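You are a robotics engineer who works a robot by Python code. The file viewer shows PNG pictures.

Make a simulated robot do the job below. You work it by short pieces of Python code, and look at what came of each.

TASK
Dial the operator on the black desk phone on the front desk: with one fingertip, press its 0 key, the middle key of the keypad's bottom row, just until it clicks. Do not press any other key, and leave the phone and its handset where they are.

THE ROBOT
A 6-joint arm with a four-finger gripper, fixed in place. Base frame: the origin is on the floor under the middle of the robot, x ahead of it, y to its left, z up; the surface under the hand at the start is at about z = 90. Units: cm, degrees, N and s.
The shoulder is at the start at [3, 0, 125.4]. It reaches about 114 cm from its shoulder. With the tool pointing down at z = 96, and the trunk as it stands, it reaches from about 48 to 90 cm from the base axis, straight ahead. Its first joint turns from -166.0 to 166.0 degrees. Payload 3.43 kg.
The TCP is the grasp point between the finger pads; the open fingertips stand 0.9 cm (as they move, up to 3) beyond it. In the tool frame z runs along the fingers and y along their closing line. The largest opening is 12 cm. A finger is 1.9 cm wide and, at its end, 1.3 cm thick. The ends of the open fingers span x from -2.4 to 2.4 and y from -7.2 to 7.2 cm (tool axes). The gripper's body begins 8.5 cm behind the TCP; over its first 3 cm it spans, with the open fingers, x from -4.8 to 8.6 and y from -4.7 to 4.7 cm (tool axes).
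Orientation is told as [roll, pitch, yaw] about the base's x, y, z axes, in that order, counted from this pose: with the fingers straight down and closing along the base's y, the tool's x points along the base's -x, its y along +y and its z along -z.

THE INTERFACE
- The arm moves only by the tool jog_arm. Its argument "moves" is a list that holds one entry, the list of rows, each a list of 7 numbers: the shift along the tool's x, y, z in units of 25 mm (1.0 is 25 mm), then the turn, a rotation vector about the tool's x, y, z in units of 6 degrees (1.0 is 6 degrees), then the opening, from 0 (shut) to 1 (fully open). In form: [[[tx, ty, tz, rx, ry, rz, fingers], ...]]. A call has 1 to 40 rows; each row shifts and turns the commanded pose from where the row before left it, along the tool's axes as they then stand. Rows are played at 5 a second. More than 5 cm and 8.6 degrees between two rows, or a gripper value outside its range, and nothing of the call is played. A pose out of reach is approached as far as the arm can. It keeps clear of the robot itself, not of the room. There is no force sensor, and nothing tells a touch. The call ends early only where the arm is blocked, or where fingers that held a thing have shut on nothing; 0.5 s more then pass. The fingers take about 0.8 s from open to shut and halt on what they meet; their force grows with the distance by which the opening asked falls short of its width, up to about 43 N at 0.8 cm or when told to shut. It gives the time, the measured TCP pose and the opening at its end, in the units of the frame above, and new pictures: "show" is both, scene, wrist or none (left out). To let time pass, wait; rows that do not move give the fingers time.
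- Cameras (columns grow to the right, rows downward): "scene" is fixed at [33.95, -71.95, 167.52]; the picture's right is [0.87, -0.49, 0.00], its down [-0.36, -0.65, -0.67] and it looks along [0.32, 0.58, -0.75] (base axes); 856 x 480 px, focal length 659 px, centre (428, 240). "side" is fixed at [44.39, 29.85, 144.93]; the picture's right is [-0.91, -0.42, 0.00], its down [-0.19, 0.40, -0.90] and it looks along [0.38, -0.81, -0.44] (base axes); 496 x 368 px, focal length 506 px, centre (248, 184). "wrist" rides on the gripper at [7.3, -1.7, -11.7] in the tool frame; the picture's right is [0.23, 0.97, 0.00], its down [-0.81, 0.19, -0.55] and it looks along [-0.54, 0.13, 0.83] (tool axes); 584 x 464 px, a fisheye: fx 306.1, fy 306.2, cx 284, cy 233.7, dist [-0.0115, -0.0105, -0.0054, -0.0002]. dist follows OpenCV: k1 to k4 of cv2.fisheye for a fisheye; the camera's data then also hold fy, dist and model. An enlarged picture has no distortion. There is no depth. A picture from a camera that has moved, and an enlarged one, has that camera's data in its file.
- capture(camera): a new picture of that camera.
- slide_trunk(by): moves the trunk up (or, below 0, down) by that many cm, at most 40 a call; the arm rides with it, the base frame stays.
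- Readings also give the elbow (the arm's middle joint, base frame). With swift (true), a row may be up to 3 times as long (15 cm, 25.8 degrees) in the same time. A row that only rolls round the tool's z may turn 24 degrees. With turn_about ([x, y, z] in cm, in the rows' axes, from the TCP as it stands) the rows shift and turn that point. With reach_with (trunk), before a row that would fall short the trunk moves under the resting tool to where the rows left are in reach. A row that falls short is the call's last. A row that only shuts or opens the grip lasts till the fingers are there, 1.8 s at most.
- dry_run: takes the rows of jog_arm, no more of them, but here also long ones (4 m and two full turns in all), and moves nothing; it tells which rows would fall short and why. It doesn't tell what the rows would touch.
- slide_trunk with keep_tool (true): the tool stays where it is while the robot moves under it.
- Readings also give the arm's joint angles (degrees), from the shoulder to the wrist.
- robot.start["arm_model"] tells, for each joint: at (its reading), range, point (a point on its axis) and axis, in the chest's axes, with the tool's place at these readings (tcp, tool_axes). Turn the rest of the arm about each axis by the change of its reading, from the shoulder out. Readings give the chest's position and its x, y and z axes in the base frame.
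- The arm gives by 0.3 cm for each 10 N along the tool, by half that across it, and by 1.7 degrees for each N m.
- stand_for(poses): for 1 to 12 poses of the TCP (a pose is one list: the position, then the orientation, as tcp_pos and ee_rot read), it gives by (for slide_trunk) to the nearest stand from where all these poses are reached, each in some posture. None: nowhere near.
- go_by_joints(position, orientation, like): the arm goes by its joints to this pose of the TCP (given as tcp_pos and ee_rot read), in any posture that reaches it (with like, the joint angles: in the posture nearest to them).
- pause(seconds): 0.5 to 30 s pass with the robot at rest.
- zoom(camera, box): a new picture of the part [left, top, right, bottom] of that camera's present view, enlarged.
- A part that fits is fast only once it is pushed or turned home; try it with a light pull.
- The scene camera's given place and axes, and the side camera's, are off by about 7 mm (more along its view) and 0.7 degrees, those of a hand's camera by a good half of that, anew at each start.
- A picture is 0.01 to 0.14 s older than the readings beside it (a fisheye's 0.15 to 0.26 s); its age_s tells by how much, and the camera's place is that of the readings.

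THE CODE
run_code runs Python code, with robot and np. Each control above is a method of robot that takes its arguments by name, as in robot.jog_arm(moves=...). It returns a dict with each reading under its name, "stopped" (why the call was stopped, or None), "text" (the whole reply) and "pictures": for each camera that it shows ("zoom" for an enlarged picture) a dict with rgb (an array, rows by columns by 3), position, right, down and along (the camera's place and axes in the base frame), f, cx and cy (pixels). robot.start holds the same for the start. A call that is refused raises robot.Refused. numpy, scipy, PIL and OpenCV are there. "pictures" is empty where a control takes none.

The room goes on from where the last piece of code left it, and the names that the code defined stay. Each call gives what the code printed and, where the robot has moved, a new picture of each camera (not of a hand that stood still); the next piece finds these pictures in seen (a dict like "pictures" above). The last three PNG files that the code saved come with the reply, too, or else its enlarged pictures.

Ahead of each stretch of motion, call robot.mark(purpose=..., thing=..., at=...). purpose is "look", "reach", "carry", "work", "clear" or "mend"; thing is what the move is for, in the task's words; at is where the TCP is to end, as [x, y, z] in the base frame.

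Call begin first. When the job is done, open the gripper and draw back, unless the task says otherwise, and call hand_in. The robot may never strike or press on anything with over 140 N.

Request:
begin()

```text
The code runs in /workdir/runs/start0.
t: 0.0
tcp_pos: [32.48, -36.22, 113.23]
ee_rot: [0.0, 0.1, -0.1]
finger_gap: 11.97
joint angles: [51.1, 14.3, 0.0, 137.0, 0.0, 90.0, -51.1]
elbow: [9.43, -7.95, 165.78]
trunk travel left (down, up): [-24.1, 29.9]
chest position: [0.21, -0.07, 125.31]
chest axes: [[1.0, 0.0002, -0.0016], [-0.0002, 1.0, 0.0009], [0.0016, -0.0009, 1.0]]
at 0 s; pictures: scene, wrist, side
```

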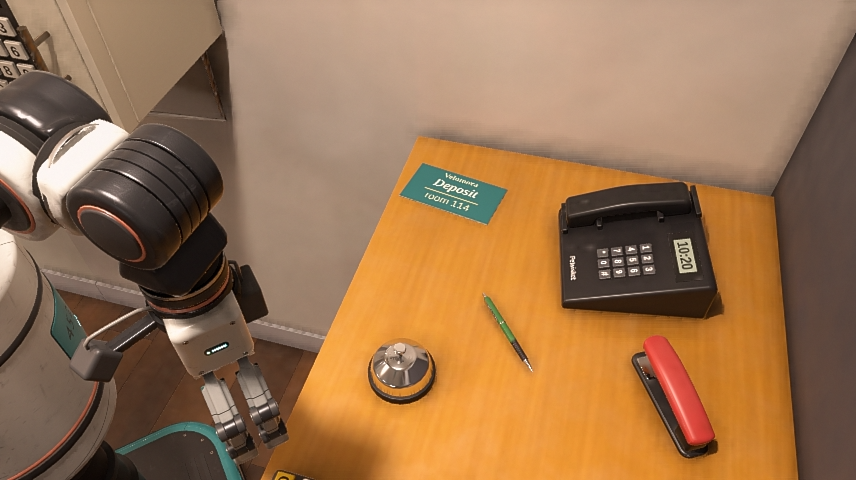

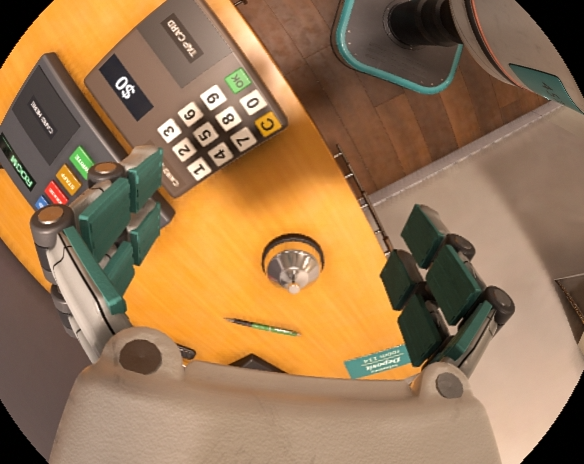

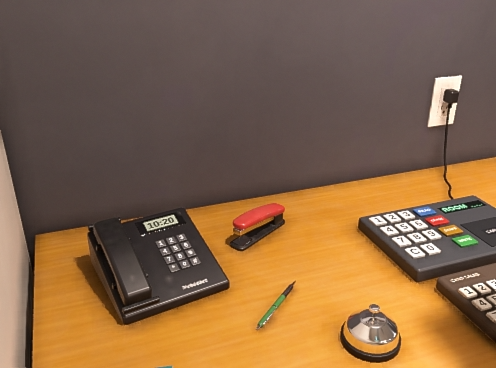

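```python
print(robot.start.keys())
print(robot.start['arm_model'])
for k,v in robot.start['pictures'].items():
    print(k,{a:b for a,b in v.items() if a!='rgb'})
z1=robot.zoom(camera='scene',box=[570,220,690,300])
z2=robot.zoom(camera='side',box=[135,215,225,285])
z3=robot.zoom(camera='scene',box=[160,330,330,480])
for z in (z1,z2,z3):
    print(z['text']); print({a:b for a,b in z['pictures']['zoom'].items() if a!='rgb'}, z['pictures']['zoom']['rgb'].shape)
```

```text
dict_keys(['stopped', 'text', 't', 'tcp_pos', 'ee_rot', 'finger_gap', 'joint angles', 'elbow', 'trunk travel left (down, up)', 'chest position', 'chest axes', 'pictures', 'arm_model'])
{'at': [51.09, 14.32, 0.0, 136.98, 0.02, 89.98, -51.11], 'range': [[-164.0, 164.0], [-52.0, 84.0], [0.0, 0.0], [28.0, 167.0], [-164.0, 164.0], [-115.0, 115.0], [-172.0, 172.0]], 'point': [[2.83, 0.1, -17.42], [2.8, 0.12, 0.08], [4.72, -2.27, 12.18], [9.2, -7.85, 40.4], [25.7, -28.27, 12.37], [31.98, -36.05, 12.39], [32.0, -36.06, 5.89]], 'axis': [[0.0016, -0.0009, -1.0], [0.0, 0.0, 0.0], [0.0, 0.0, 0.0], [0.0, 0.0, 0.0], [0.628, -0.7782, 0.0017], [0.7782, 0.628, 0.001], [0.0021, -0.001, -1.0]], 'slides': [False, False, False, False, False, False, False], 'tcp': [32.03, -36.08, -11.91], 'tool_axes': [[-1.0, -0.0002, -0.0021], [-0.0002, 1.0, -0.001], [0.0021, -0.001, -1.0]]}
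scene {'position': array([ 33.95, -71.95, 167.52]), 'right': array([ 0.8728, -0.4881,  0.    ]), 'down': array([-0.3643, -0.6515, -0.6655]), 'along': array([ 0.3248,  0.5809, -0.7464]), 'f': 659.4, 'cx': 428.0, 'cy': 240.0, 'age_s': 0.095}
wrist {'position': array([ 25.3 , -38.08, 124.91]), 'right': array([-0.2305,  0.973 ,  0.0011]), 'down': array([0.8111, 0.1916, 0.5526]), 'along': array([ 0.5375,  0.1283, -0.8334]), 'f': 306.1, 'cx': 284.0, 'cy': 233.7, 'fy': 306.2, 'dist': array([-0.0115, -0.0105, -0.0054, -0.0002]), 'model': 'fisheye', 'age_s': 0.231}
side {'position': array([ 44.39,  29.85, 144.93]), 'right': array([-0.9056, -0.424 ,  0.    ]), 'down': array([-0.1867,  0.3988, -0.8979]), 'along': array([ 0.3807, -0.8131, -0.4403]), 'f': 505.5, 'cx': 248.0, 'cy': 184.0, 'age_s': 0.063}
6.00 times; it has an f, cx and cy of its own
{'position': array([ 33.95, -71.95, 167.52]), 'right': array([ 0.8728, -0.4881,  0.    ]), 'down': array([-0.3643, -0.6515, -0.6655]), 'along': array([ 0.3248,  0.5809, -0.7464]), 'f': 3956.4, 'cx': -784.0, 'cy': 120.0, 'age_s': 0.095} (480, 856, 3)
5.26 times; it has an f, cx and cy of its own
{'position': array([ 44.39,  29.85, 144.93]), 'right': array([-0.9056, -0.424 ,  0.    ]), 'down': array([-0.1867,  0.3988, -0.8979]), 'along': array([ 0.3807, -0.8131, -0.4403]), 'f': 2657.7, 'cx': 605.5, 'cy': -163.0, 'age_s': 0.063} (368, 496, 3)
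3.20 times; it has an f, cx and cy of its own
{'position': array([ 33.95, -71.95, 167.52]), 'right': array([ 0.8728, -0.4881,  0.    ]), 'down': array([-0.3643, -0.6515, -0.6655]), 'along': array([ 0.3248,  0.5809, -0.7464]), 'f': 2110.1, 'cx': 1013.6, 'cy': -288.0, 'age_s': 0.095} (480, 856, 3)
at 0 s; pictures: 002_zoom.png, 003_zoom.png, 004_zoom.png
```

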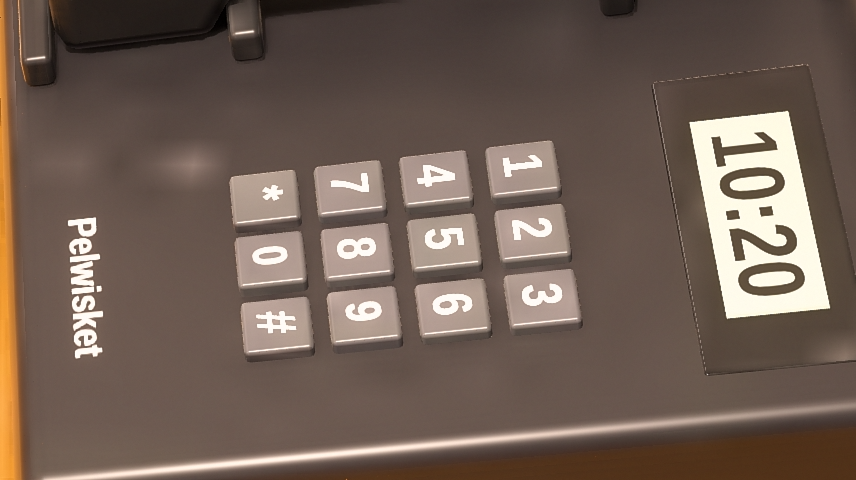

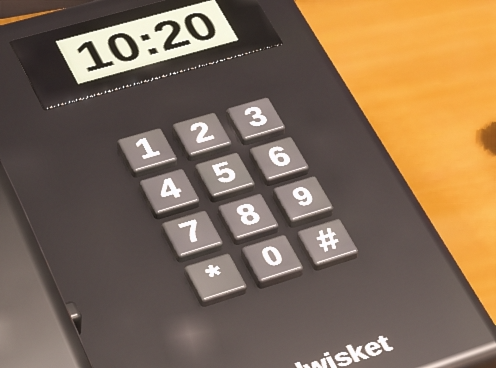

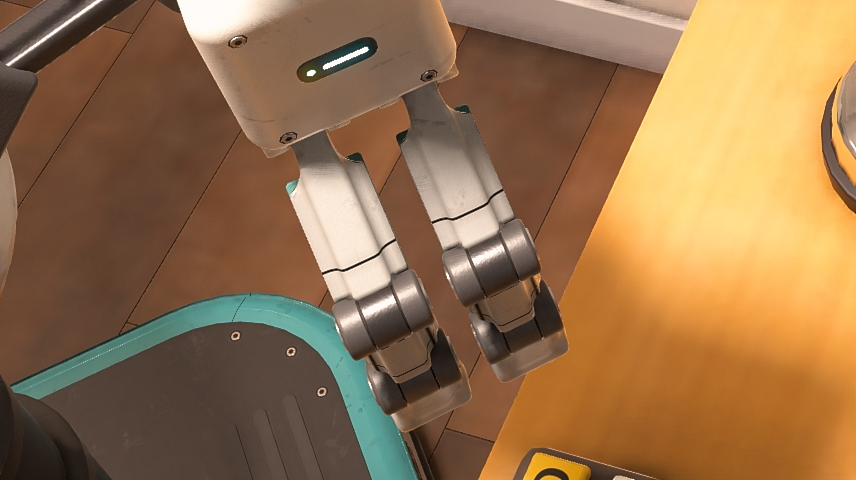

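```python
from PIL import Image
import cv2
from scipy.spatial.transform import Rotation as Rot
def ray(p,u,v):
    d=p['along']+p['right']*(u-p['cx'])/p['f']+p['down']*(v-p['cy'])/p.get('fy',p['f'])
    return np.array(p['position']),d/np.linalg.norm(d)
def tri(rs):
    A=np.zeros((3,3));b=np.zeros(3)
    for o,d in rs:
        M=np.eye(3)-np.outer(d,d);A+=M;b+=M@o
    x=np.linalg.solve(A,b)
    return x,[np.linalg.norm(np.cross(x-o,d)) for o,d in rs]
P1=z1['pictures']['zoom'];P2=z2['pictures']['zoom']
k1={'1':(521,166),'2':(531,230),'3':(542,296),'4':(435,176),'5':(443,239),'6':(452,305),'7':(348,185),'8':(356,248),'9':(364,314),'*':(264,195),'0':(270,257),'#':(276,323)}
k2={'1':(147,148),'2':(202,132),'3':(256,117),'4':(169,189),'5':(224,173),'6':(279,157),'7':(192,231),'8':(248,214),'9':(303,197),'*':(215,275),'0':(272,257),'#':(327,240)}
K={}
for k in k1:
    K[k],e=tri([ray(P1,*k1[k]),ray(P2,*k2[k])]);print(k,K[k].round(2),np.round(e,2))
pts=np.array(list(K.values()));c=pts.mean(0);n=np.linalg.svd(pts-c)[2][2];n*=np.sign(n[2]);print(n,np.degrees(np.arccos(n[2])))
print(K['2']-K['0'],np.linalg.norm(K['2']-K['0'])/3,K['#']-K['*'],np.linalg.norm(K['#']-K['*'])/2)
z4=robot.zoom(camera='wrist',box=[20,120,200,330])
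z5=robot.zoom(camera='wrist',box=[360,180,530,380])
z6=robot.zoom(camera='scene',box=[520,160,760,340])
```

```text
1 [ 91.32 -32.9   95.8 ] [0.39 0.39]
2 [ 90.17 -34.54  95.8 ] [0.38 0.38]
3 [ 89.03 -36.19  95.78] [0.39 0.39]
4 [ 89.76 -31.81  95.23] [0.38 0.38]
5 [ 88.61 -33.42  95.22] [0.38 0.38]
6 [ 87.46 -35.08  95.21] [0.38 0.38]
7 [ 88.16 -30.69  94.69] [0.37 0.37]
8 [ 87.02 -32.33  94.68] [0.38 0.38]
9 [ 85.88 -33.99  94.67] [0.37 0.37]
* [ 86.61 -29.6   94.09] [0.37 0.37]
0 [ 85.45 -31.23  94.11] [0.38 0.38]
# [ 84.31 -32.87  94.08] [0.37 0.37]
[-0.23318068  0.15780948  0.95954309] 16.353441327305656
[ 4.71969944 -3.31114292  1.68756052] 2.0024177274341133 [-2.30281452 -3.27001957 -0.01099189] 1.999756456259676
at 0 s; pictures: 005_zoom.png, 006_zoom.png, 007_zoom.png
```

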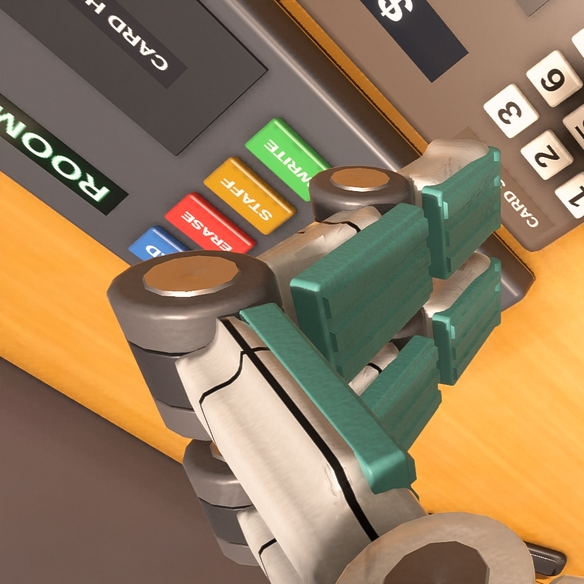

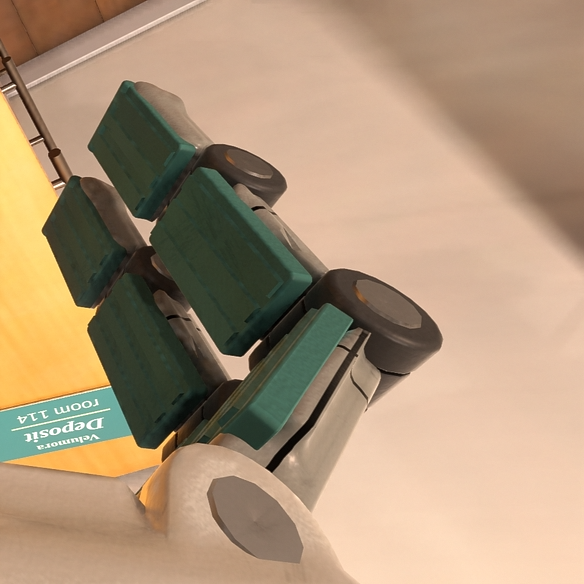

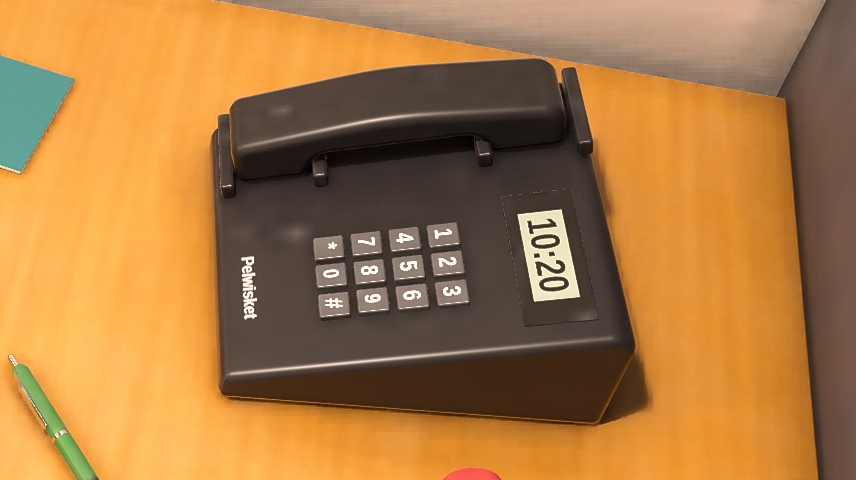

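```python
def Rtool(rpy):
    return Rot.from_euler('xyz',rpy,degrees=True).as_matrix()@np.diag([-1,1,-1.])
def proj(p,X):
    X=np.atleast_2d(X)-p['position']
    x=X@p['right'];y=X@p['down'];z=X@p['along']
    if p.get('model')=='fisheye':
        r=np.hypot(x,y);th=np.arctan2(r,z);k=p['dist']
        td=th*(1+k[0]*th**2+k[1]*th**4+k[2]*th**6+k[3]*th**8)
        return np.c_[p['cx']+p['f']*td*x/r,p['cy']+p['fy']*td*y/r]
    return np.c_[p['cx']+p['f']*x/z,p['cy']+p['f']*y/z]
za=robot.zoom(camera='wrist',box=[95,130,185,220])
zb=robot.zoom(camera='wrist',box=[390,190,480,280])
zc=robot.zoom(camera='scene',box=[200,395,310,475])
for z in (za,zb,zc): print({a:b for a,b in z['pictures']['zoom'].items() if a!='rgb'})
```

```text
{'position': array([ 25.3 , -38.08, 124.91]), 'right': array([-0.2305,  0.973 ,  0.0011]), 'down': array([0.8111, 0.1916, 0.5526]), 'along': array([ 0.5375,  0.1283, -0.8334]), 'f': 1395.0, 'cx': 1052.5, 'cy': 613.1, 'age_s': 0.231}
{'position': array([ 25.3 , -38.08, 124.91]), 'right': array([-0.2305,  0.973 ,  0.0011]), 'down': array([0.8111, 0.1916, 0.5526]), 'along': array([ 0.5375,  0.1283, -0.8334]), 'f': 1465.4, 'cx': -529.9, 'cy': 284.3, 'age_s': 0.231}
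{'position': array([ 33.95, -71.95, 167.52]), 'right': array([ 0.8728, -0.4881,  0.    ]), 'down': array([-0.3643, -0.6515, -0.6655]), 'along': array([ 0.3248,  0.5809, -0.7464]), 'f': 3956.4, 'cx': 1466.0, 'cy': -930.0, 'age_s': 0.095}
at 0 s; pictures: 008_zoom.png, 009_zoom.png, 010_zoom.png
```

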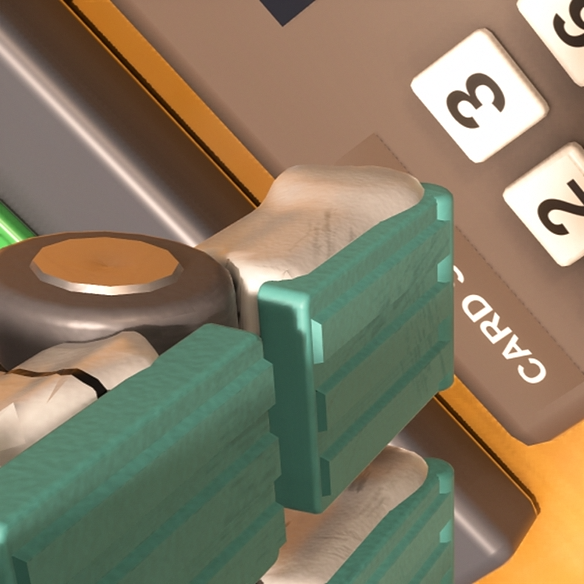

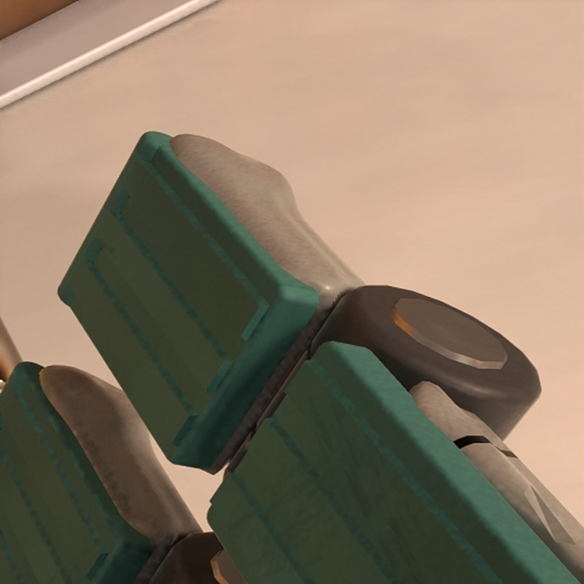

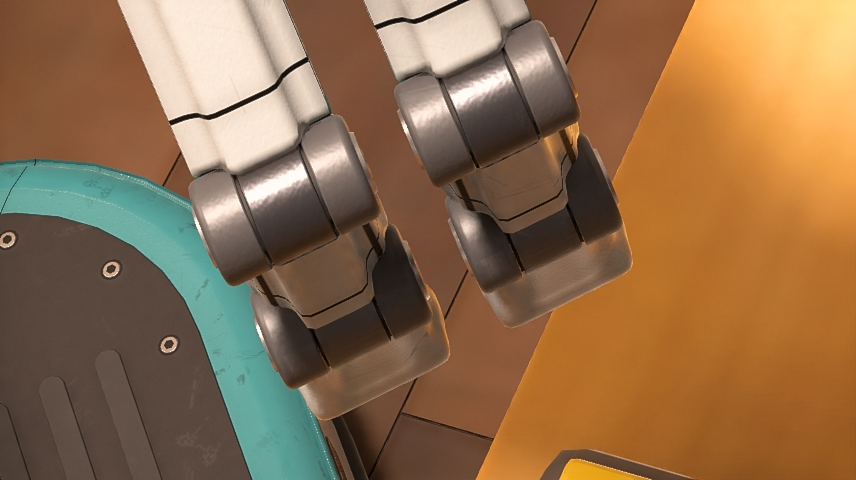

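```python
T0=np.array(robot.start['tcp_pos']);R0=Rtool(robot.start['ee_rot'])
def hit_tool(p,uv,ax,val,T=T0,R=R0):
    o,d=ray(p,*uv);o=R.T@(o-T);d=R.T@d
    return o+d*(val-o[ax])/d[ax]
Pa=za['pictures']['zoom'];Pb=zb['pictures']['zoom'];Pc=zc['pictures']['zoom']
print('pad -y')
for uv in [(452,192),(453,385),(310,290),(320,512),(453,466)]: print(uv,hit_tool(Pa,uv,1,-5.985).round(2))
print('outline -y')
for uv in [(452,192),(425,183),(385,167),(295,167),(275,180),(260,208),(200,243),(262,285),(310,290),(105,262)]: print(uv,hit_tool(Pa,uv,0,2.4).round(2))
print('pad +y')
for uv in [(146,132),(58,296),(275,290),(172,462),(20,363)]: print(uv,hit_tool(Pb,uv,1,5.985).round(2))
print('outline +y')
for uv in [(146,132),(172,134),(200,136),(275,168),(290,185),(300,215),(360,283),(320,295),(275,290),(450,333)]: print(uv,hit_tool(Pb,uv,0,2.4).round(2))
print('scene')
for uv in [(320,420),(450,362),(505,328),(633,270)]: print(uv,hit_tool(Pc,uv,1,-7.2).round(2))
```

```text
pad -y
(452, 192) [ 2.53 -5.99  0.16]
(453, 385) [ 0.7  -5.99  0.19]
(310, 290) [ 2.69 -5.99 -2.54]
(320, 512) [ 0.94 -5.99 -2.59]
(453, 466) [-0.16 -5.99  0.19]
outline -y
(452, 192) [ 2.4 -6.1  0.5]
(425, 183) [ 2.4  -6.36  0.57]
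(385, 167) [ 2.4  -6.76  0.73]
(295, 167) [ 2.4  -7.32  0.27]
(275, 180) [ 2.4  -7.31 -0.1 ]
(260, 208) [ 2.4  -7.15 -0.72]
(200, 243) [ 2.4  -7.19 -1.58]
(262, 285) [ 2.4  -6.54 -2.04]
(310, 290) [ 2.4  -6.25 -1.96]
(105, 262) [ 2.4  -7.52 -2.2 ]
pad +y
(146, 132) [2.3  5.98 0.87]
(58, 296) [0.38 5.98 0.82]
(275, 290) [ 2.3   5.99 -1.85]
(172, 462) [ 0.52  5.99 -1.95]
(20, 363) [-0.51  5.98  0.83]
outline +y
(146, 132) [2.4  5.83 0.62]
(172, 134) [2.4  6.14 0.71]
(200, 136) [2.4  6.48 0.82]
(275, 168) [2.4  7.09 0.45]
(290, 185) [2.4  7.08 0.12]
(300, 215) [ 2.4   6.85 -0.51]
(360, 283) [ 2.4   6.82 -1.61]
(320, 295) [ 2.4   6.26 -1.98]
(275, 290) [ 2.4   5.82 -2.06]
(450, 333) [ 2.4   7.32 -2.16]
scene
(320, 420) [ 1.5  -7.2   1.27]
(450, 362) [-0.43 -7.2   1.42]
(505, 328) [-1.31 -7.2   1.22]
(633, 270) [-3.28 -7.2   1.35]
at 0 s; pictures: none, as the robot has not moved
```

```python
S=robot.start['pictures']['scene'];SD=robot.start['pictures']['side']
def hitplane(p,uv,P0,N):
    o,d=ray(p,*uv);return o+d*((np.array(P0)-o)@N)/(d@N)
Z=np.array([0,0,1.])
a=hitplane(S,(418,137),[0,0,90],Z);b=hitplane(S,(773,196),[0,0,90],Z);print('desk corners',a,b)
for nm,uv,h in [('bell',(400,350),96),('pen',(485,295),90.5),('pen',(532,372),90.5),('stapler',(655,340),94),('stapler',(700,440),94)]: print(nm,hitplane(S,uv,[0,0,h],Z).round(1))
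u=(K['#']-K['*']+K['3']-K['1']);u[2]=0;u/=np.linalg.norm(u)
vh=np.cross(Z,u);sl=np.radians(16.3);v=vh*np.cos(sl)+Z*np.sin(sl);n=np.cross(u,v);print(u,v,n)
F=np.c_[u,v,n];K0=K['0'].copy()
h=hitplane(S,(221,33),a-2*u,u);print('cabinet at wall',h, 'outer',hitplane(S,(130,130),h,Z))
P6=z6['pictures']['zoom']
for nm,uv in [('hook foot',(321,186)),('front stop',(228,197)),('front right',(222,378)),('back right',(632,342))]:
    print(nm,(F.T@(hitplane(P6,uv,K0-0.35*n,n)-K0)).round(2))
for uv in [(234,236),(301,230),(305,282),(238,288),(240,294),(306,289)]: print((F.T@(hitplane(P1,uv,K0,n)-hitplane(P1,k1['0'],K0,n))).round(2))
lean=np.radians(28);fw=np.radians(4)
up=Z*np.cos(fw)-vh*np.sin(fw)
zt=-(up*np.cos(lean)+u*np.sin(lean));xt=u*np.cos(lean)-up*np.sin(lean);yt=np.cross(zt,xt)
Rg=np.c_[xt,yt,zt]
rpy=Rot.from_matrix(Rg@np.diag([-1,1,-1.])).as_euler('xyz',degrees=True);print('rpy',rpy)
tip=np.array([2.35,-6.7,0.85])
Tg=K0+0.1*u-Rg@tip;print('TCP at touch',Tg)
for nm,q in [('other far finger',(-2.4,-7.2,.9)),('other far finger in',(-.5,-7.2,.9)),('near finger',(2.4,7.2,.9)),('near finger2',(-2.4,7.2,.9)),('cam',(8.6,-1.7,-8.5)),('body',(-4.8,-4.7,-8.5))]:
    w=Tg+Rg@np.array(q);print(nm,w.round(1),(F.T@(w-K0)).round(2))
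def rows_to(Ta,Ra,Tb,Rb,N,grip=1.0,ease=True,via=None):
    rv=Rot.from_matrix(Ra.T@Rb).as_rotvec();rows=[];Tp,Rp=Ta,Ra
    for i in range(1,N+1):
        s=i/N
        if ease: s=s*s*(3-2*s)
        T=Ta+(Tb-Ta)*s if via is None else (1-s)**2*Ta+2*s*(1-s)*via+s*s*Tb
        R=Ra@Rot.from_rotvec(rv*s).as_matrix()
        rows.append([*(Rp.T@(T-Tp)/2.5),*(np.degrees(Rot.from_matrix(Rp.T@R).as_rotvec())/6),grip]);Tp,Rp=T,R
    return [[[float(x) for x in r] for r in rows]]
Th=Tg+4*n
mv=rows_to(T0,R0,Th,Rg,22,via=Th+10*n+np.array([-6,0,0]))
m=np.array(mv[0]);print(np.linalg.norm(m[:,:3],axis=1).max()*2.5,np.linalg.norm(m[:,3:6],axis=1).max()*6)
print(robot.dry_run(moves=mv)['text'])
print(robot.stand_for(poses=[[*map(float,Tg-0.5*n),*map(float,rpy)]])['text'])
```

```text
desk corners [78.41072286 11.31612452 90.        ] [122.92886326 -31.20217389  90.        ]
bell [ 52.9 -30.8  96. ]
pen [ 69.5 -25.4  90.5]
pen [ 68.1 -39.2  90.5]
stapler [ 83.4 -44.7  94. ]
stapler [ 78.5 -57.8  94. ]
[-0.57297051 -0.81957599  0.        ] [ 0.78663337 -0.54994013  0.28066671] [-0.23002769  0.16081375  0.95980529]
cabinet at wall [ 52.24982582  32.0456515  107.97022611] outer [ 33.11876438  13.35335592 107.97022611]
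hook foot [-7.17  0.21 -0.35]
front stop [-7.16 -5.03 -0.35]
front right [ 5.74 -5.82 -0.35]
back right [ 5.76 14.4  -0.35]
[-0.78 -0.79 -0.  ]
[-0.74  0.78 -0.  ]
[ 0.88  0.75 -0.  ]
[ 0.86 -0.81 -0.  ]
[ 1.05 -0.78 -0.  ]
[ 1.1   0.75 -0.  ]
rpy [ -4.52820316 -27.92581502  57.16650755]
TCP at touch [ 80.76844471 -26.03490333  95.4955082 ]
other far finger [ 88.1 -28.1  96.3] [-4.12  0.95  2.03]
other far finger in [ 87.2 -29.5  95.4] [-2.44  0.76  1.16]
near finger [ 74.  -23.4  93.1] [  0.12 -13.6    2.9 ]
near finger2 [ 76.3 -19.8  95.3] [ -4.12 -13.12   5.1 ]
cam [ 75.3 -36.4  99.1] [10.01 -3.75  6.26]
body [ 84.2 -28.1 105.6] [-1.82  0.52 11.77]
3.9757593855994515 4.241193564325082
every row is in reach
by: 0.0
at 0 s; pictures: scene, wrist, side
```

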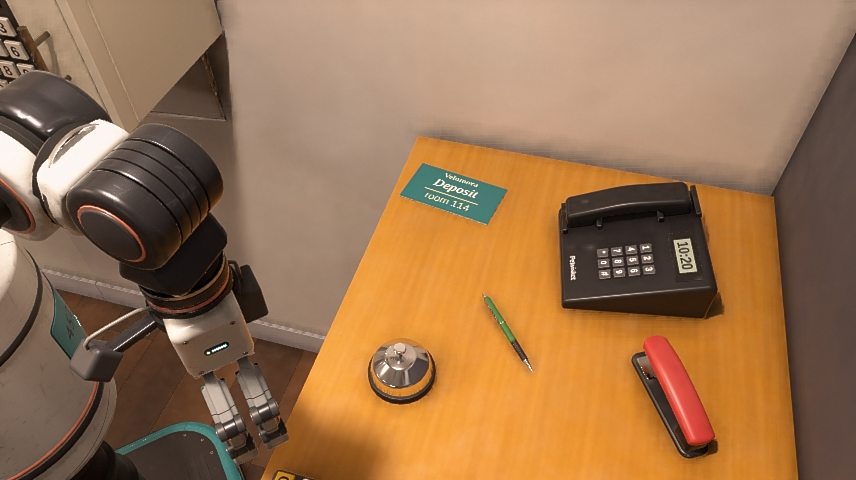

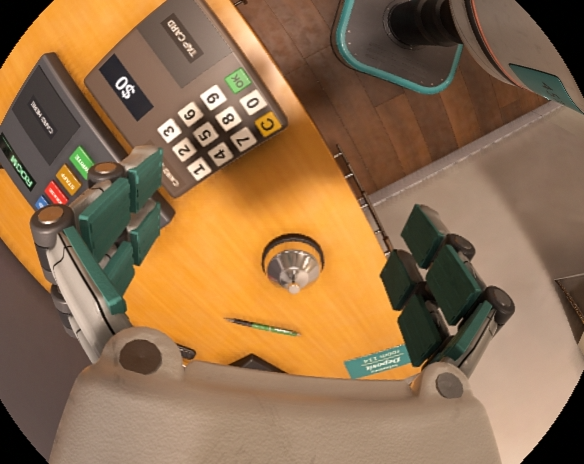

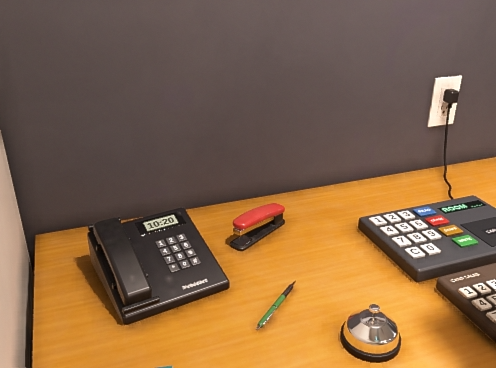

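```python
robot.mark(purpose='reach',thing='0 key of the black desk phone',at=[float(x) for x in Th])
r1=robot.jog_arm(moves=mv)
print(r1['text'],Th,rpy)
```

```text
t: 5.6
tcp_pos: [79.72, -25.25, 99.49]
ee_rot: [-4.5, -27.9, 57.3]
finger_gap: 11.97
joint angles: [26.2, 61.1, 0.0, 128.9, 27.4, 82.3, -84.3]
elbow: [35.64, -16.14, 145.35]
joints allow a turn about the tool's z of: [250.0, -80.0]
trunk travel left (down, up): [-24.1, 29.9]
chest position: [0.47, -0.15, 125.3]
chest axes: [[1.0, 0.0, -0.0038], [0.0, 1.0, 0.001], [0.0038, -0.001, 1.0]] [ 79.84833393 -25.39164834  99.33472937] [ -4.52820316 -27.92581502  57.16650755]
at 6 s; pictures: scene, wrist, side
```

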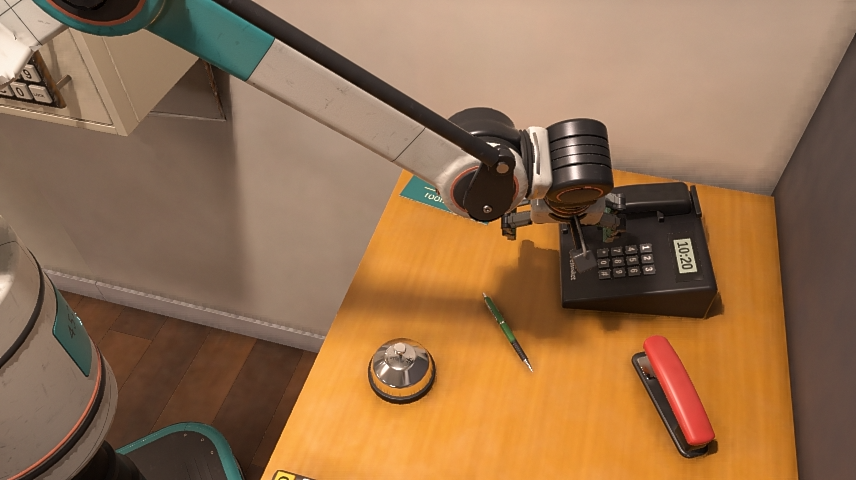

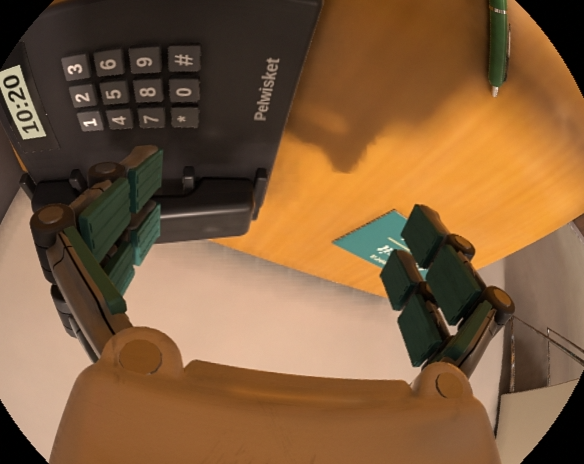

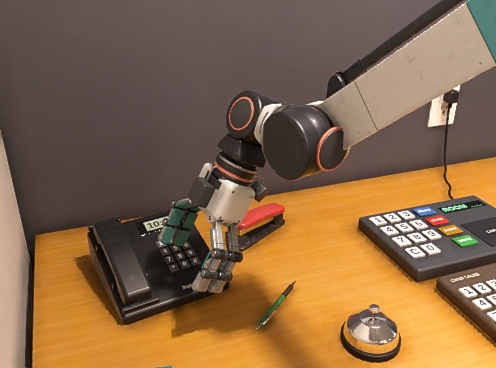

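```python
T1=np.array(r1['tcp_pos']);R1=Rtool(r1['ee_rot'])
w1=robot.zoom(camera='wrist',box=[55,35,225,205])['pictures']['zoom']
s1=robot.zoom(camera='scene',box=[560,210,680,290])['pictures']['zoom']
d1=robot.zoom(camera='side',box=[140,215,222,276])['pictures']['zoom']
for p in (w1,s1,d1):
    print({a:b for a,b in p.items() if a!='rgb'})
    print('key0',proj(p,K0),'tip',proj(p,T1+R1@tip),'pad corners',proj(p,[T1+R1@np.array([x,-5.985,.9]) for x in (2.4,.5,-.5,-2.4)]))
```

```text
{'position': array([ 74.02, -35.82, 106.6 ]), 'right': array([-0.9062,  0.3843, -0.1763]), 'down': array([0.0543, 0.5195, 0.8527]), 'along': array([ 0.4193,  0.7632, -0.4917]), 'f': 563.7, 'cx': 694.1, 'cy': 619.7, 'age_s': 0.24}
key0 [[444.48548289 321.26747412]] tip [[432.39276835 443.4896114 ]] pad corners [[466.04313378 448.02606222]
 [465.11843305 524.33628867]
 [464.68510777 560.0961287 ]
 [463.94600747 621.08982034]]
{'position': array([ 33.95, -71.95, 167.52]), 'right': array([ 0.8728, -0.4881,  0.    ]), 'down': array([-0.3643, -0.6515, -0.6655]), 'along': array([ 0.3248,  0.5809, -0.7464]), 'f': 3956.4, 'cx': -724.0, 'cy': 180.0, 'age_s': 0.071}
key0 [[318.32221813 328.06561389]] tip [[295.4377968  215.91466936]] pad corners [[263.82523447 217.65346192]
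 [263.36652092 138.927449  ]
 [263.12688202  97.79978676]
 [262.67492621  20.23356063]]
{'position': array([ 44.39,  29.85, 144.93]), 'right': array([-0.9056, -0.424 ,  0.    ]), 'down': array([-0.1867,  0.3988, -0.8979]), 'along': array([ 0.3807, -0.8131, -0.4403]), 'f': 3049.8, 'cx': 652.2, 'cy': -187.0, 'age_s': 0.105}
key0 [[259.61421266 286.22929993]] tip [[271.54788276 190.39678506]] pad corners [[282.82513608 205.96688744]
 [225.46537423 196.80024195]
 [194.60938433 191.86915591]
 [134.66941062 182.29016757]]
at 6 s; pictures: 016_zoom.png, 017_zoom.png, 018_zoom.png
```

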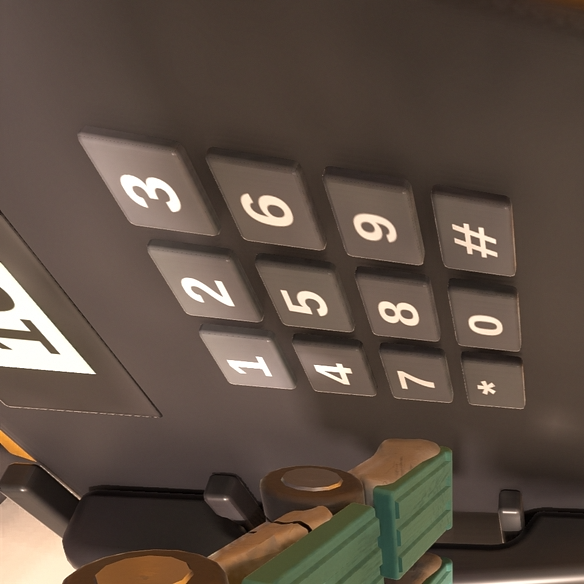

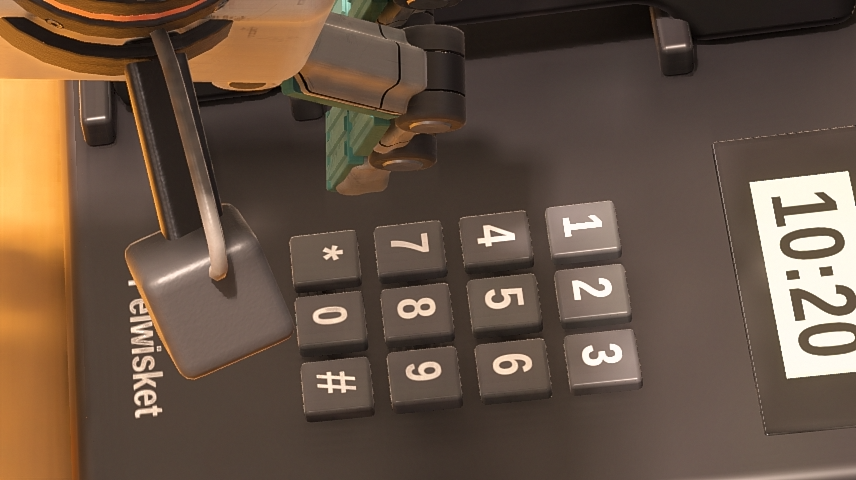

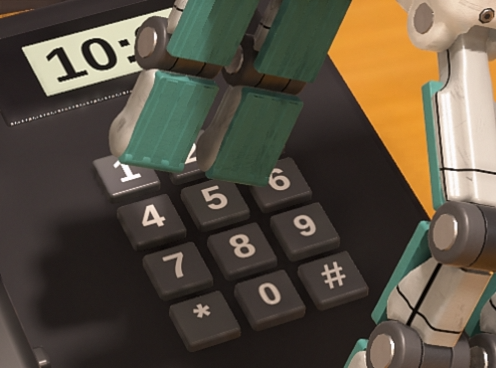

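```python
from scipy.optimize import least_squares
G={k:np.array([(i%3-1)*2.0,(3-i//3)*2.0,0]) for i,k in enumerate('123456789*0#')}
def glyphs(p,guess,rad,thr=None):
    g=p['rgb'].astype(float).mean(2);out={}
    for k,(x,y) in guess.items():
        x0,y0=int(x-rad),int(y-rad);w=g[y0:y0+2*rad+1,x0:x0+2*rad+1]
        t=(np.median(w)+w.max())/2+10
        ys,xs=np.nonzero(w>t);out[k]=np.c_[xs+x0,ys+y0].astype(float)
    return out
def adj(p,q):
    Rr=Rot.from_rotvec(q[:3]).as_matrix();c=dict(p)
    for a in ('right','down','along'): c[a]=Rr@p[a]
    c['position']=p['position']+q[3:6];return c
def fitcam(p,obs,sr=0.7,st=0.9,sp=1.0):
    ks=list(obs);X=np.array([K0+F@G[k] for k in ks]);U=np.array([obs[k] for k in ks],float)
    f=lambda q:np.r_[(proj(adj(p,q),X)-U).ravel()/sp,np.degrees(q[:3])/sr,q[3:]/st]
    s=least_squares(f,np.zeros(6));print('rms',np.sqrt((s.fun[:-6]**2).mean())*sp,np.degrees(s.x[:3]).round(2),s.x[3:].round(2));return adj(p,s.x),s.x
ow={'1':(250,365),'2':(208,291),'3':(151,193),'4':(335,374),'5':(308,303),'6':(267,210),'7':(417,381),'8':(399,313),'9':(375,227),'*':(490,388),'0':(485,324),'#':(476,241)}
# glyph centres found in the rectified face
def rect(p,sc=60,ext=(-3.5,3.5,-2.5,7.5),h=0):
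    uu,vv=np.meshgrid(np.arange(ext[0],ext[1],1/sc),np.arange(ext[3],ext[2],-1/sc))
    X=K0+uu.reshape(-1,1)*u+vv.reshape(-1,1)*v+h*n;U=proj(p,X).astype(np.float32)
    return cv2.remap(p['rgb'],U[:,0].reshape(uu.shape),U[:,1].reshape(uu.shape),cv2.INTER_CUBIC)
def refine(p,pc,keys):
    im=rect(pc).astype(float).mean(2);obs={}
    for k in keys:
        cx=int(round((G[k][0]+3.5)*60));cy=int(round((7.5-G[k][1])*60));w=im[cy-35:cy+36,cx-33:cx+34]
        ys,xs=np.nonzero(w>(np.percentile(w,30)+w.max())/2)
        du=((xs.min()+xs.max())/2-33)/60;dv=-((ys.min()+ys.max())/2-35)/60
        obs[k]=proj(pc,K0+F@(G[k]+[du,dv,0]))[0]
    return obs
cw,_=fitcam(w1,ow);ow=refine(w1,cw,'1234567890#');cw,qw=fitcam(w1,ow,sp=0.6)
os_={k:(x+60,y+60) for k,(x,y) in k1.items()};cs,_=fitcam(s1,os_);os_=refine(s1,cs,'1234567890#');cs,qs=fitcam(s1,os_)
od={'4':(154,216),'5':(215,197),'7':(176,264),'8':(242,245),'9':(305,226),'0':(269,294),'#':(333,274)}
cd,_=fitcam(d1,od);od=refine(d1,cd,'457890#');cd,qd=fitcam(d1,od)
x,e=tri([ray(cw,452,448),ray(cs,327,191),ray(cd,267,186)]);print('pad corner',F.T@(x-K0),e)
for pair in ([ray(cw,452,448),ray(cd,267,186)],[ray(cs,327,191),ray(cd,267,186)],[ray(cw,452,448),ray(cs,327,191)]):
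    x,e=tri(pair);print(F.T@(x-K0),e)
print('by readings',F.T@(T1+R1@np.array([2.4,-5.985,.9])-K0))
Image.fromarray(np.hstack([rect(c) for c in (cw,cs,cd)])).save('rect.png')
def crop(p,x,y,r=60,s=6): return cv2.resize(p['rgb'][y-r:y+r,x-r:x+r],None,fx=s,fy=s,interpolation=cv2.INTER_CUBIC)
Image.fromarray(np.hstack([crop(w1,420,470,s=5),crop(s1,360,170,s=5),crop(d1,235,150,s=5)])).save('tips.png')
```

```text
rms 0.9873775566013275 [-0.18 -0.07 -0.03] [ 1.07 -0.32 -0.04]
rms 0.533195009951754 [ 0.02 -0.04  0.21] [ 1.13 -0.39 -0.1 ]
rms 0.35276868513380716 [-0.03  0.3  -0.06] [ 0.14  0.17 -0.05]
rms 0.522594611924904 [0.15 0.24 0.24] [ 0.42 -0.24 -0.51]
rms 0.7359781308030456 [-0.13 -0.05  0.34] [-0.2   0.03  0.13]
rms 0.38048282552522206 [ 0.03 -0.23 -0.08] [ 0.32 -0.14 -0.09]
pad corner [-0.13652996  0.40700692  4.18729273] [np.float64(0.10433642335268513), np.float64(0.10038350440152498), np.float64(0.017253194705228403)]
[-0.10229765  0.46679152  4.10364723] [np.float64(0.023605923614406762), np.float64(0.023605923614394557)]
[-0.17578305  0.35890041  4.27430621] [np.float64(0.0017871060126342393), np.float64(0.0017871060126058963)]
[-0.16055478  0.40284482  4.15525432] [np.float64(0.10192415074296533), np.float64(0.1019241507429689)]
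by readings [ 0.06318006 -0.8452078   4.28484925]
at 6 s; pictures: rect.png, tips.png
```

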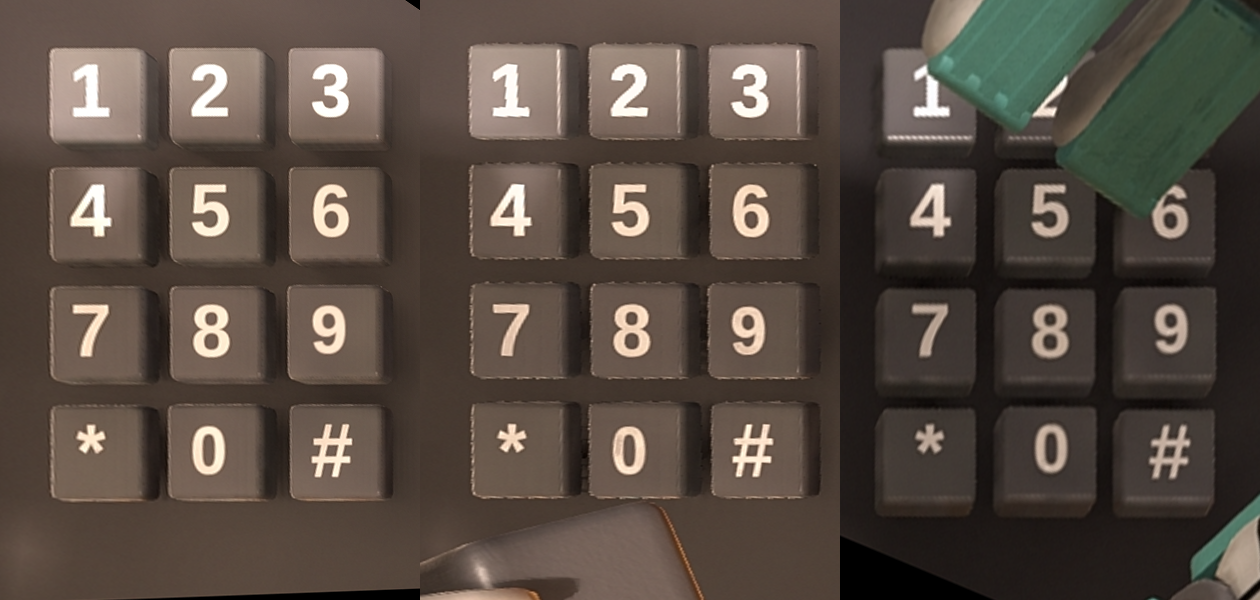

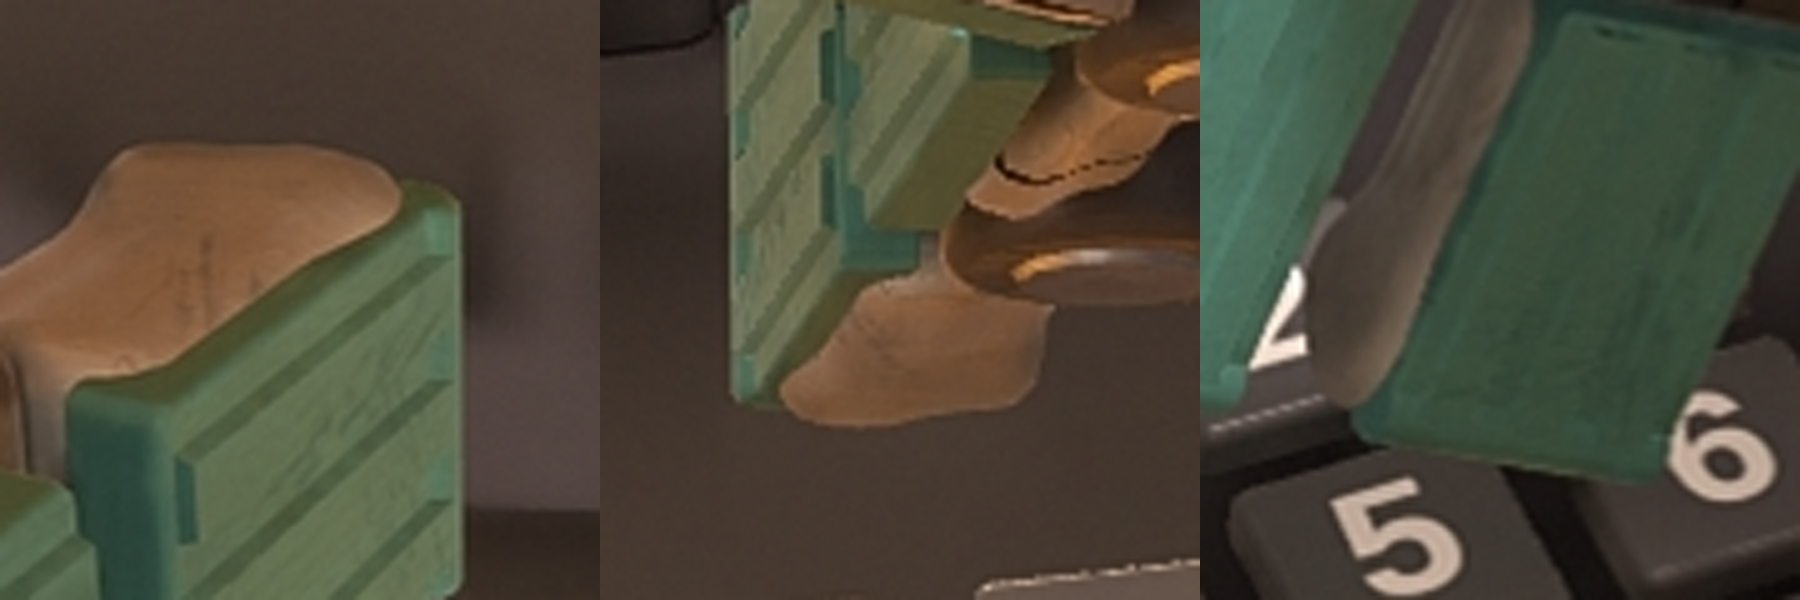

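```python
d=F@np.array([0.2,-1.02,-3.3]);Tc=Th+d
robot.mark(purpose='reach',thing='0 key of the black desk phone',at=[float(x) for x in Tc])
r2=robot.jog_arm(moves=rows_to(Th,Rg,Tc,Rg,6,via=Th+F@np.array([0.2,-1.02,-1.6])))
print(r2['text']);T2=np.array(r2['tcp_pos']);print(F.T@(T2-T1))
w2=robot.zoom(camera='wrist',box=[55,55,225,225])['pictures']['zoom']
s2=robot.zoom(camera='scene',box=[560,210,680,290])['pictures']['zoom']
d2=robot.zoom(camera='side',box=[140,215,222,276])['pictures']['zoom']
```

```text
t: 7.3
tcp_pos: [79.47, -25.37, 96.27]
ee_rot: [-4.5, -27.9, 57.3]
finger_gap: 11.97
joint angles: [26.3, 64.3, 0.0, 131.7, 27.4, 82.3, -84.4]
elbow: [36.78, -16.69, 143.62]
joints allow a turn about the tool's z of: [250.0, -80.0]
trunk travel left (down, up): [-24.1, 29.9]
chest position: [0.49, -0.17, 125.3]
chest axes: [[1.0, 0.0, -0.004], [0.0, 1.0, 0.0011], [0.004, -0.0011, 1.0]]
[ 0.24159175 -1.03441233 -3.05236377]
at 7 s; pictures: scene, wrist, side, 020_zoom.png, 021_zoom.png, 022_zoom.png
```

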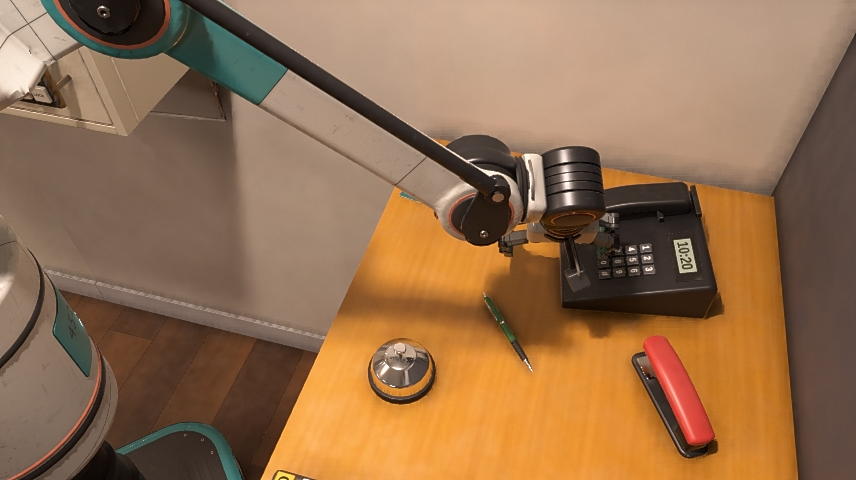

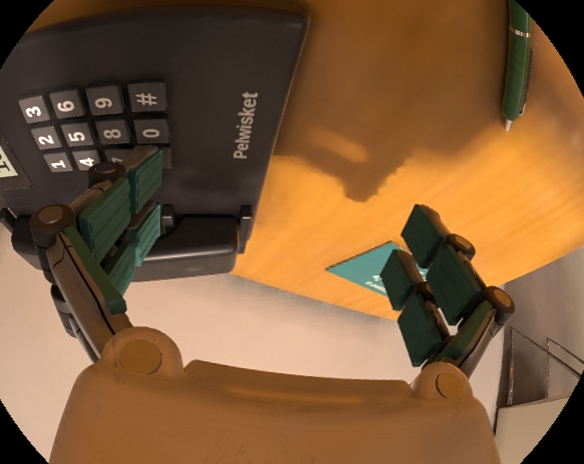

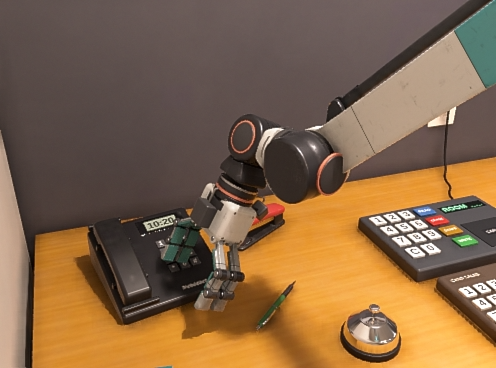

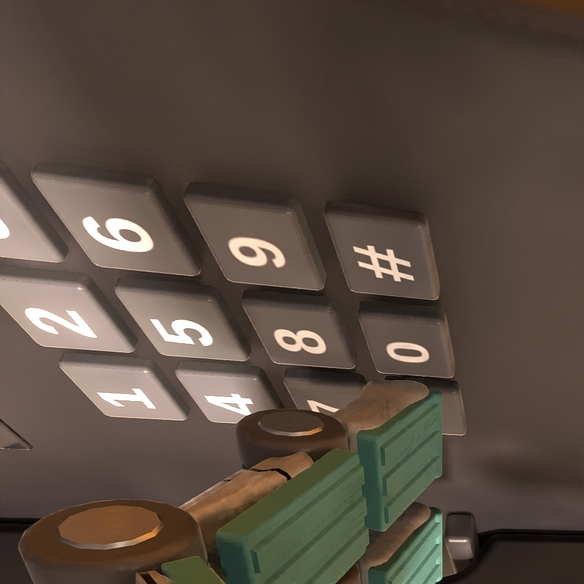

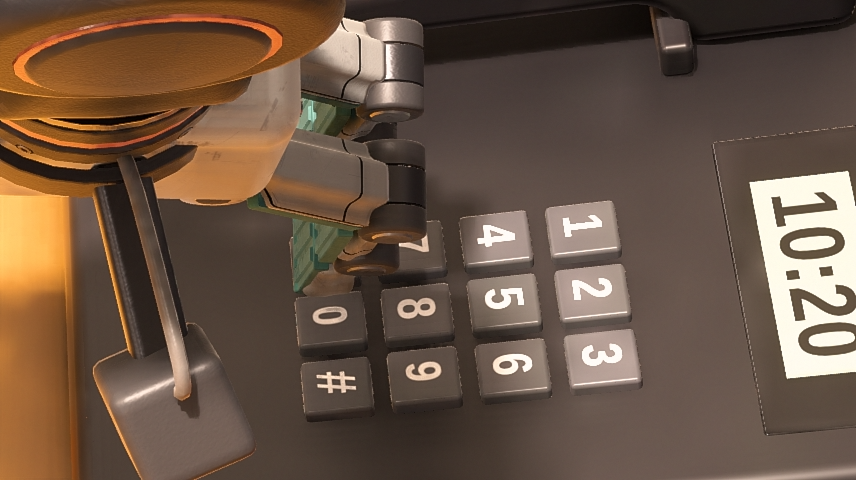

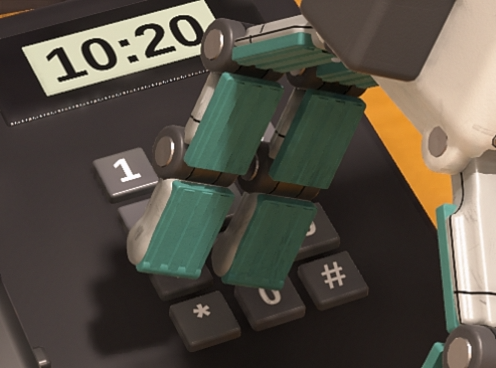

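```python
cw2=adj(w2,qw);ow2=refine(w2,cw2,'256890#');cw2,qw2=fitcam(w2,ow2,sp=0.6)
cs2=adj(s2,qs);cd2=adj(d2,qd)
pw=(452-w1['cx'])/w1['f']*w2['f']+w2['cx'],(448-w1['cy'])/w1['f']*w2['f']+w2['cy'];print(pw)
rs=[ray(cw2,*pw),ray(cs2,294,292),ray(cd2,281,290)]
x,e=tri(rs);print('pad corner',F.T@(x-K0),e)
for i,j in ((0,2),(1,2)):
    y,e=tri([rs[i],rs[j]]);print(F.T@(y-K0),e)
# outline of the fingertip's leading side
for uv in [(441,392),(428,387),(415,381),(400,380),(385,380),(370,381),(364,388)]:
    print(uv,(F.T@(hitplane(cw2,uv,x+0.03*xt,xt)-K0)).round(2))
for uv in [(294,292),(305,295),(315,297),(325,296),(340,293),(350,291),(355,283)]:
    print(uv,(F.T@(hitplane(cs2,uv,x+0.03*xt,xt)-K0)).round(2))
Image.fromarray(np.hstack([crop(w2,405,380,s=5),crop(s2,330,300,s=5),crop(d2,255,280,s=5)])).save('tips.png')
```

```text
rms 2.6214226809527728 [-1.52  1.02 -0.13] [ 1.   -0.21  0.45]
(441.8039914848324, 389.7242682277807)
pad corner [-0.0136069  -0.75724418  0.94923203] [np.float64(0.07545398301809296), np.float64(0.03930643358462552), np.float64(0.039134141302767135)]
[ 0.00107042 -0.7682503   0.93924098] [np.float64(0.05661651200324487), np.float64(0.056616512003235676)]
[-0.02320012 -0.7331864   0.98401472] [np.float64(0.0015040889688269338), np.float64(0.0015040889688542776)]
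(441, 392) [ 0.04 -0.81  1.  ]
(428, 387) [-0.02 -0.54  0.83]
(415, 381) [-0.1  -0.25  0.6 ]
(400, 380) [-0.04  0.01  0.67]
(385, 380) [0.06 0.26 0.8 ]
(370, 381) [0.17 0.48 0.97]
(364, 388) [0.38 0.48 1.38]
(294, 292) [ 0.15 -0.72  1.19]
(305, 295) [ 0.01 -0.49  0.88]
(315, 297) [-0.07 -0.27  0.66]
(325, 296) [-0.01 -0.04  0.74]
(340, 293) [0.17 0.32 1.  ]
(350, 291) [0.29 0.56 1.17]
(355, 283) [0.69 0.71 1.92]
at 7 s; pictures: tips.png
```

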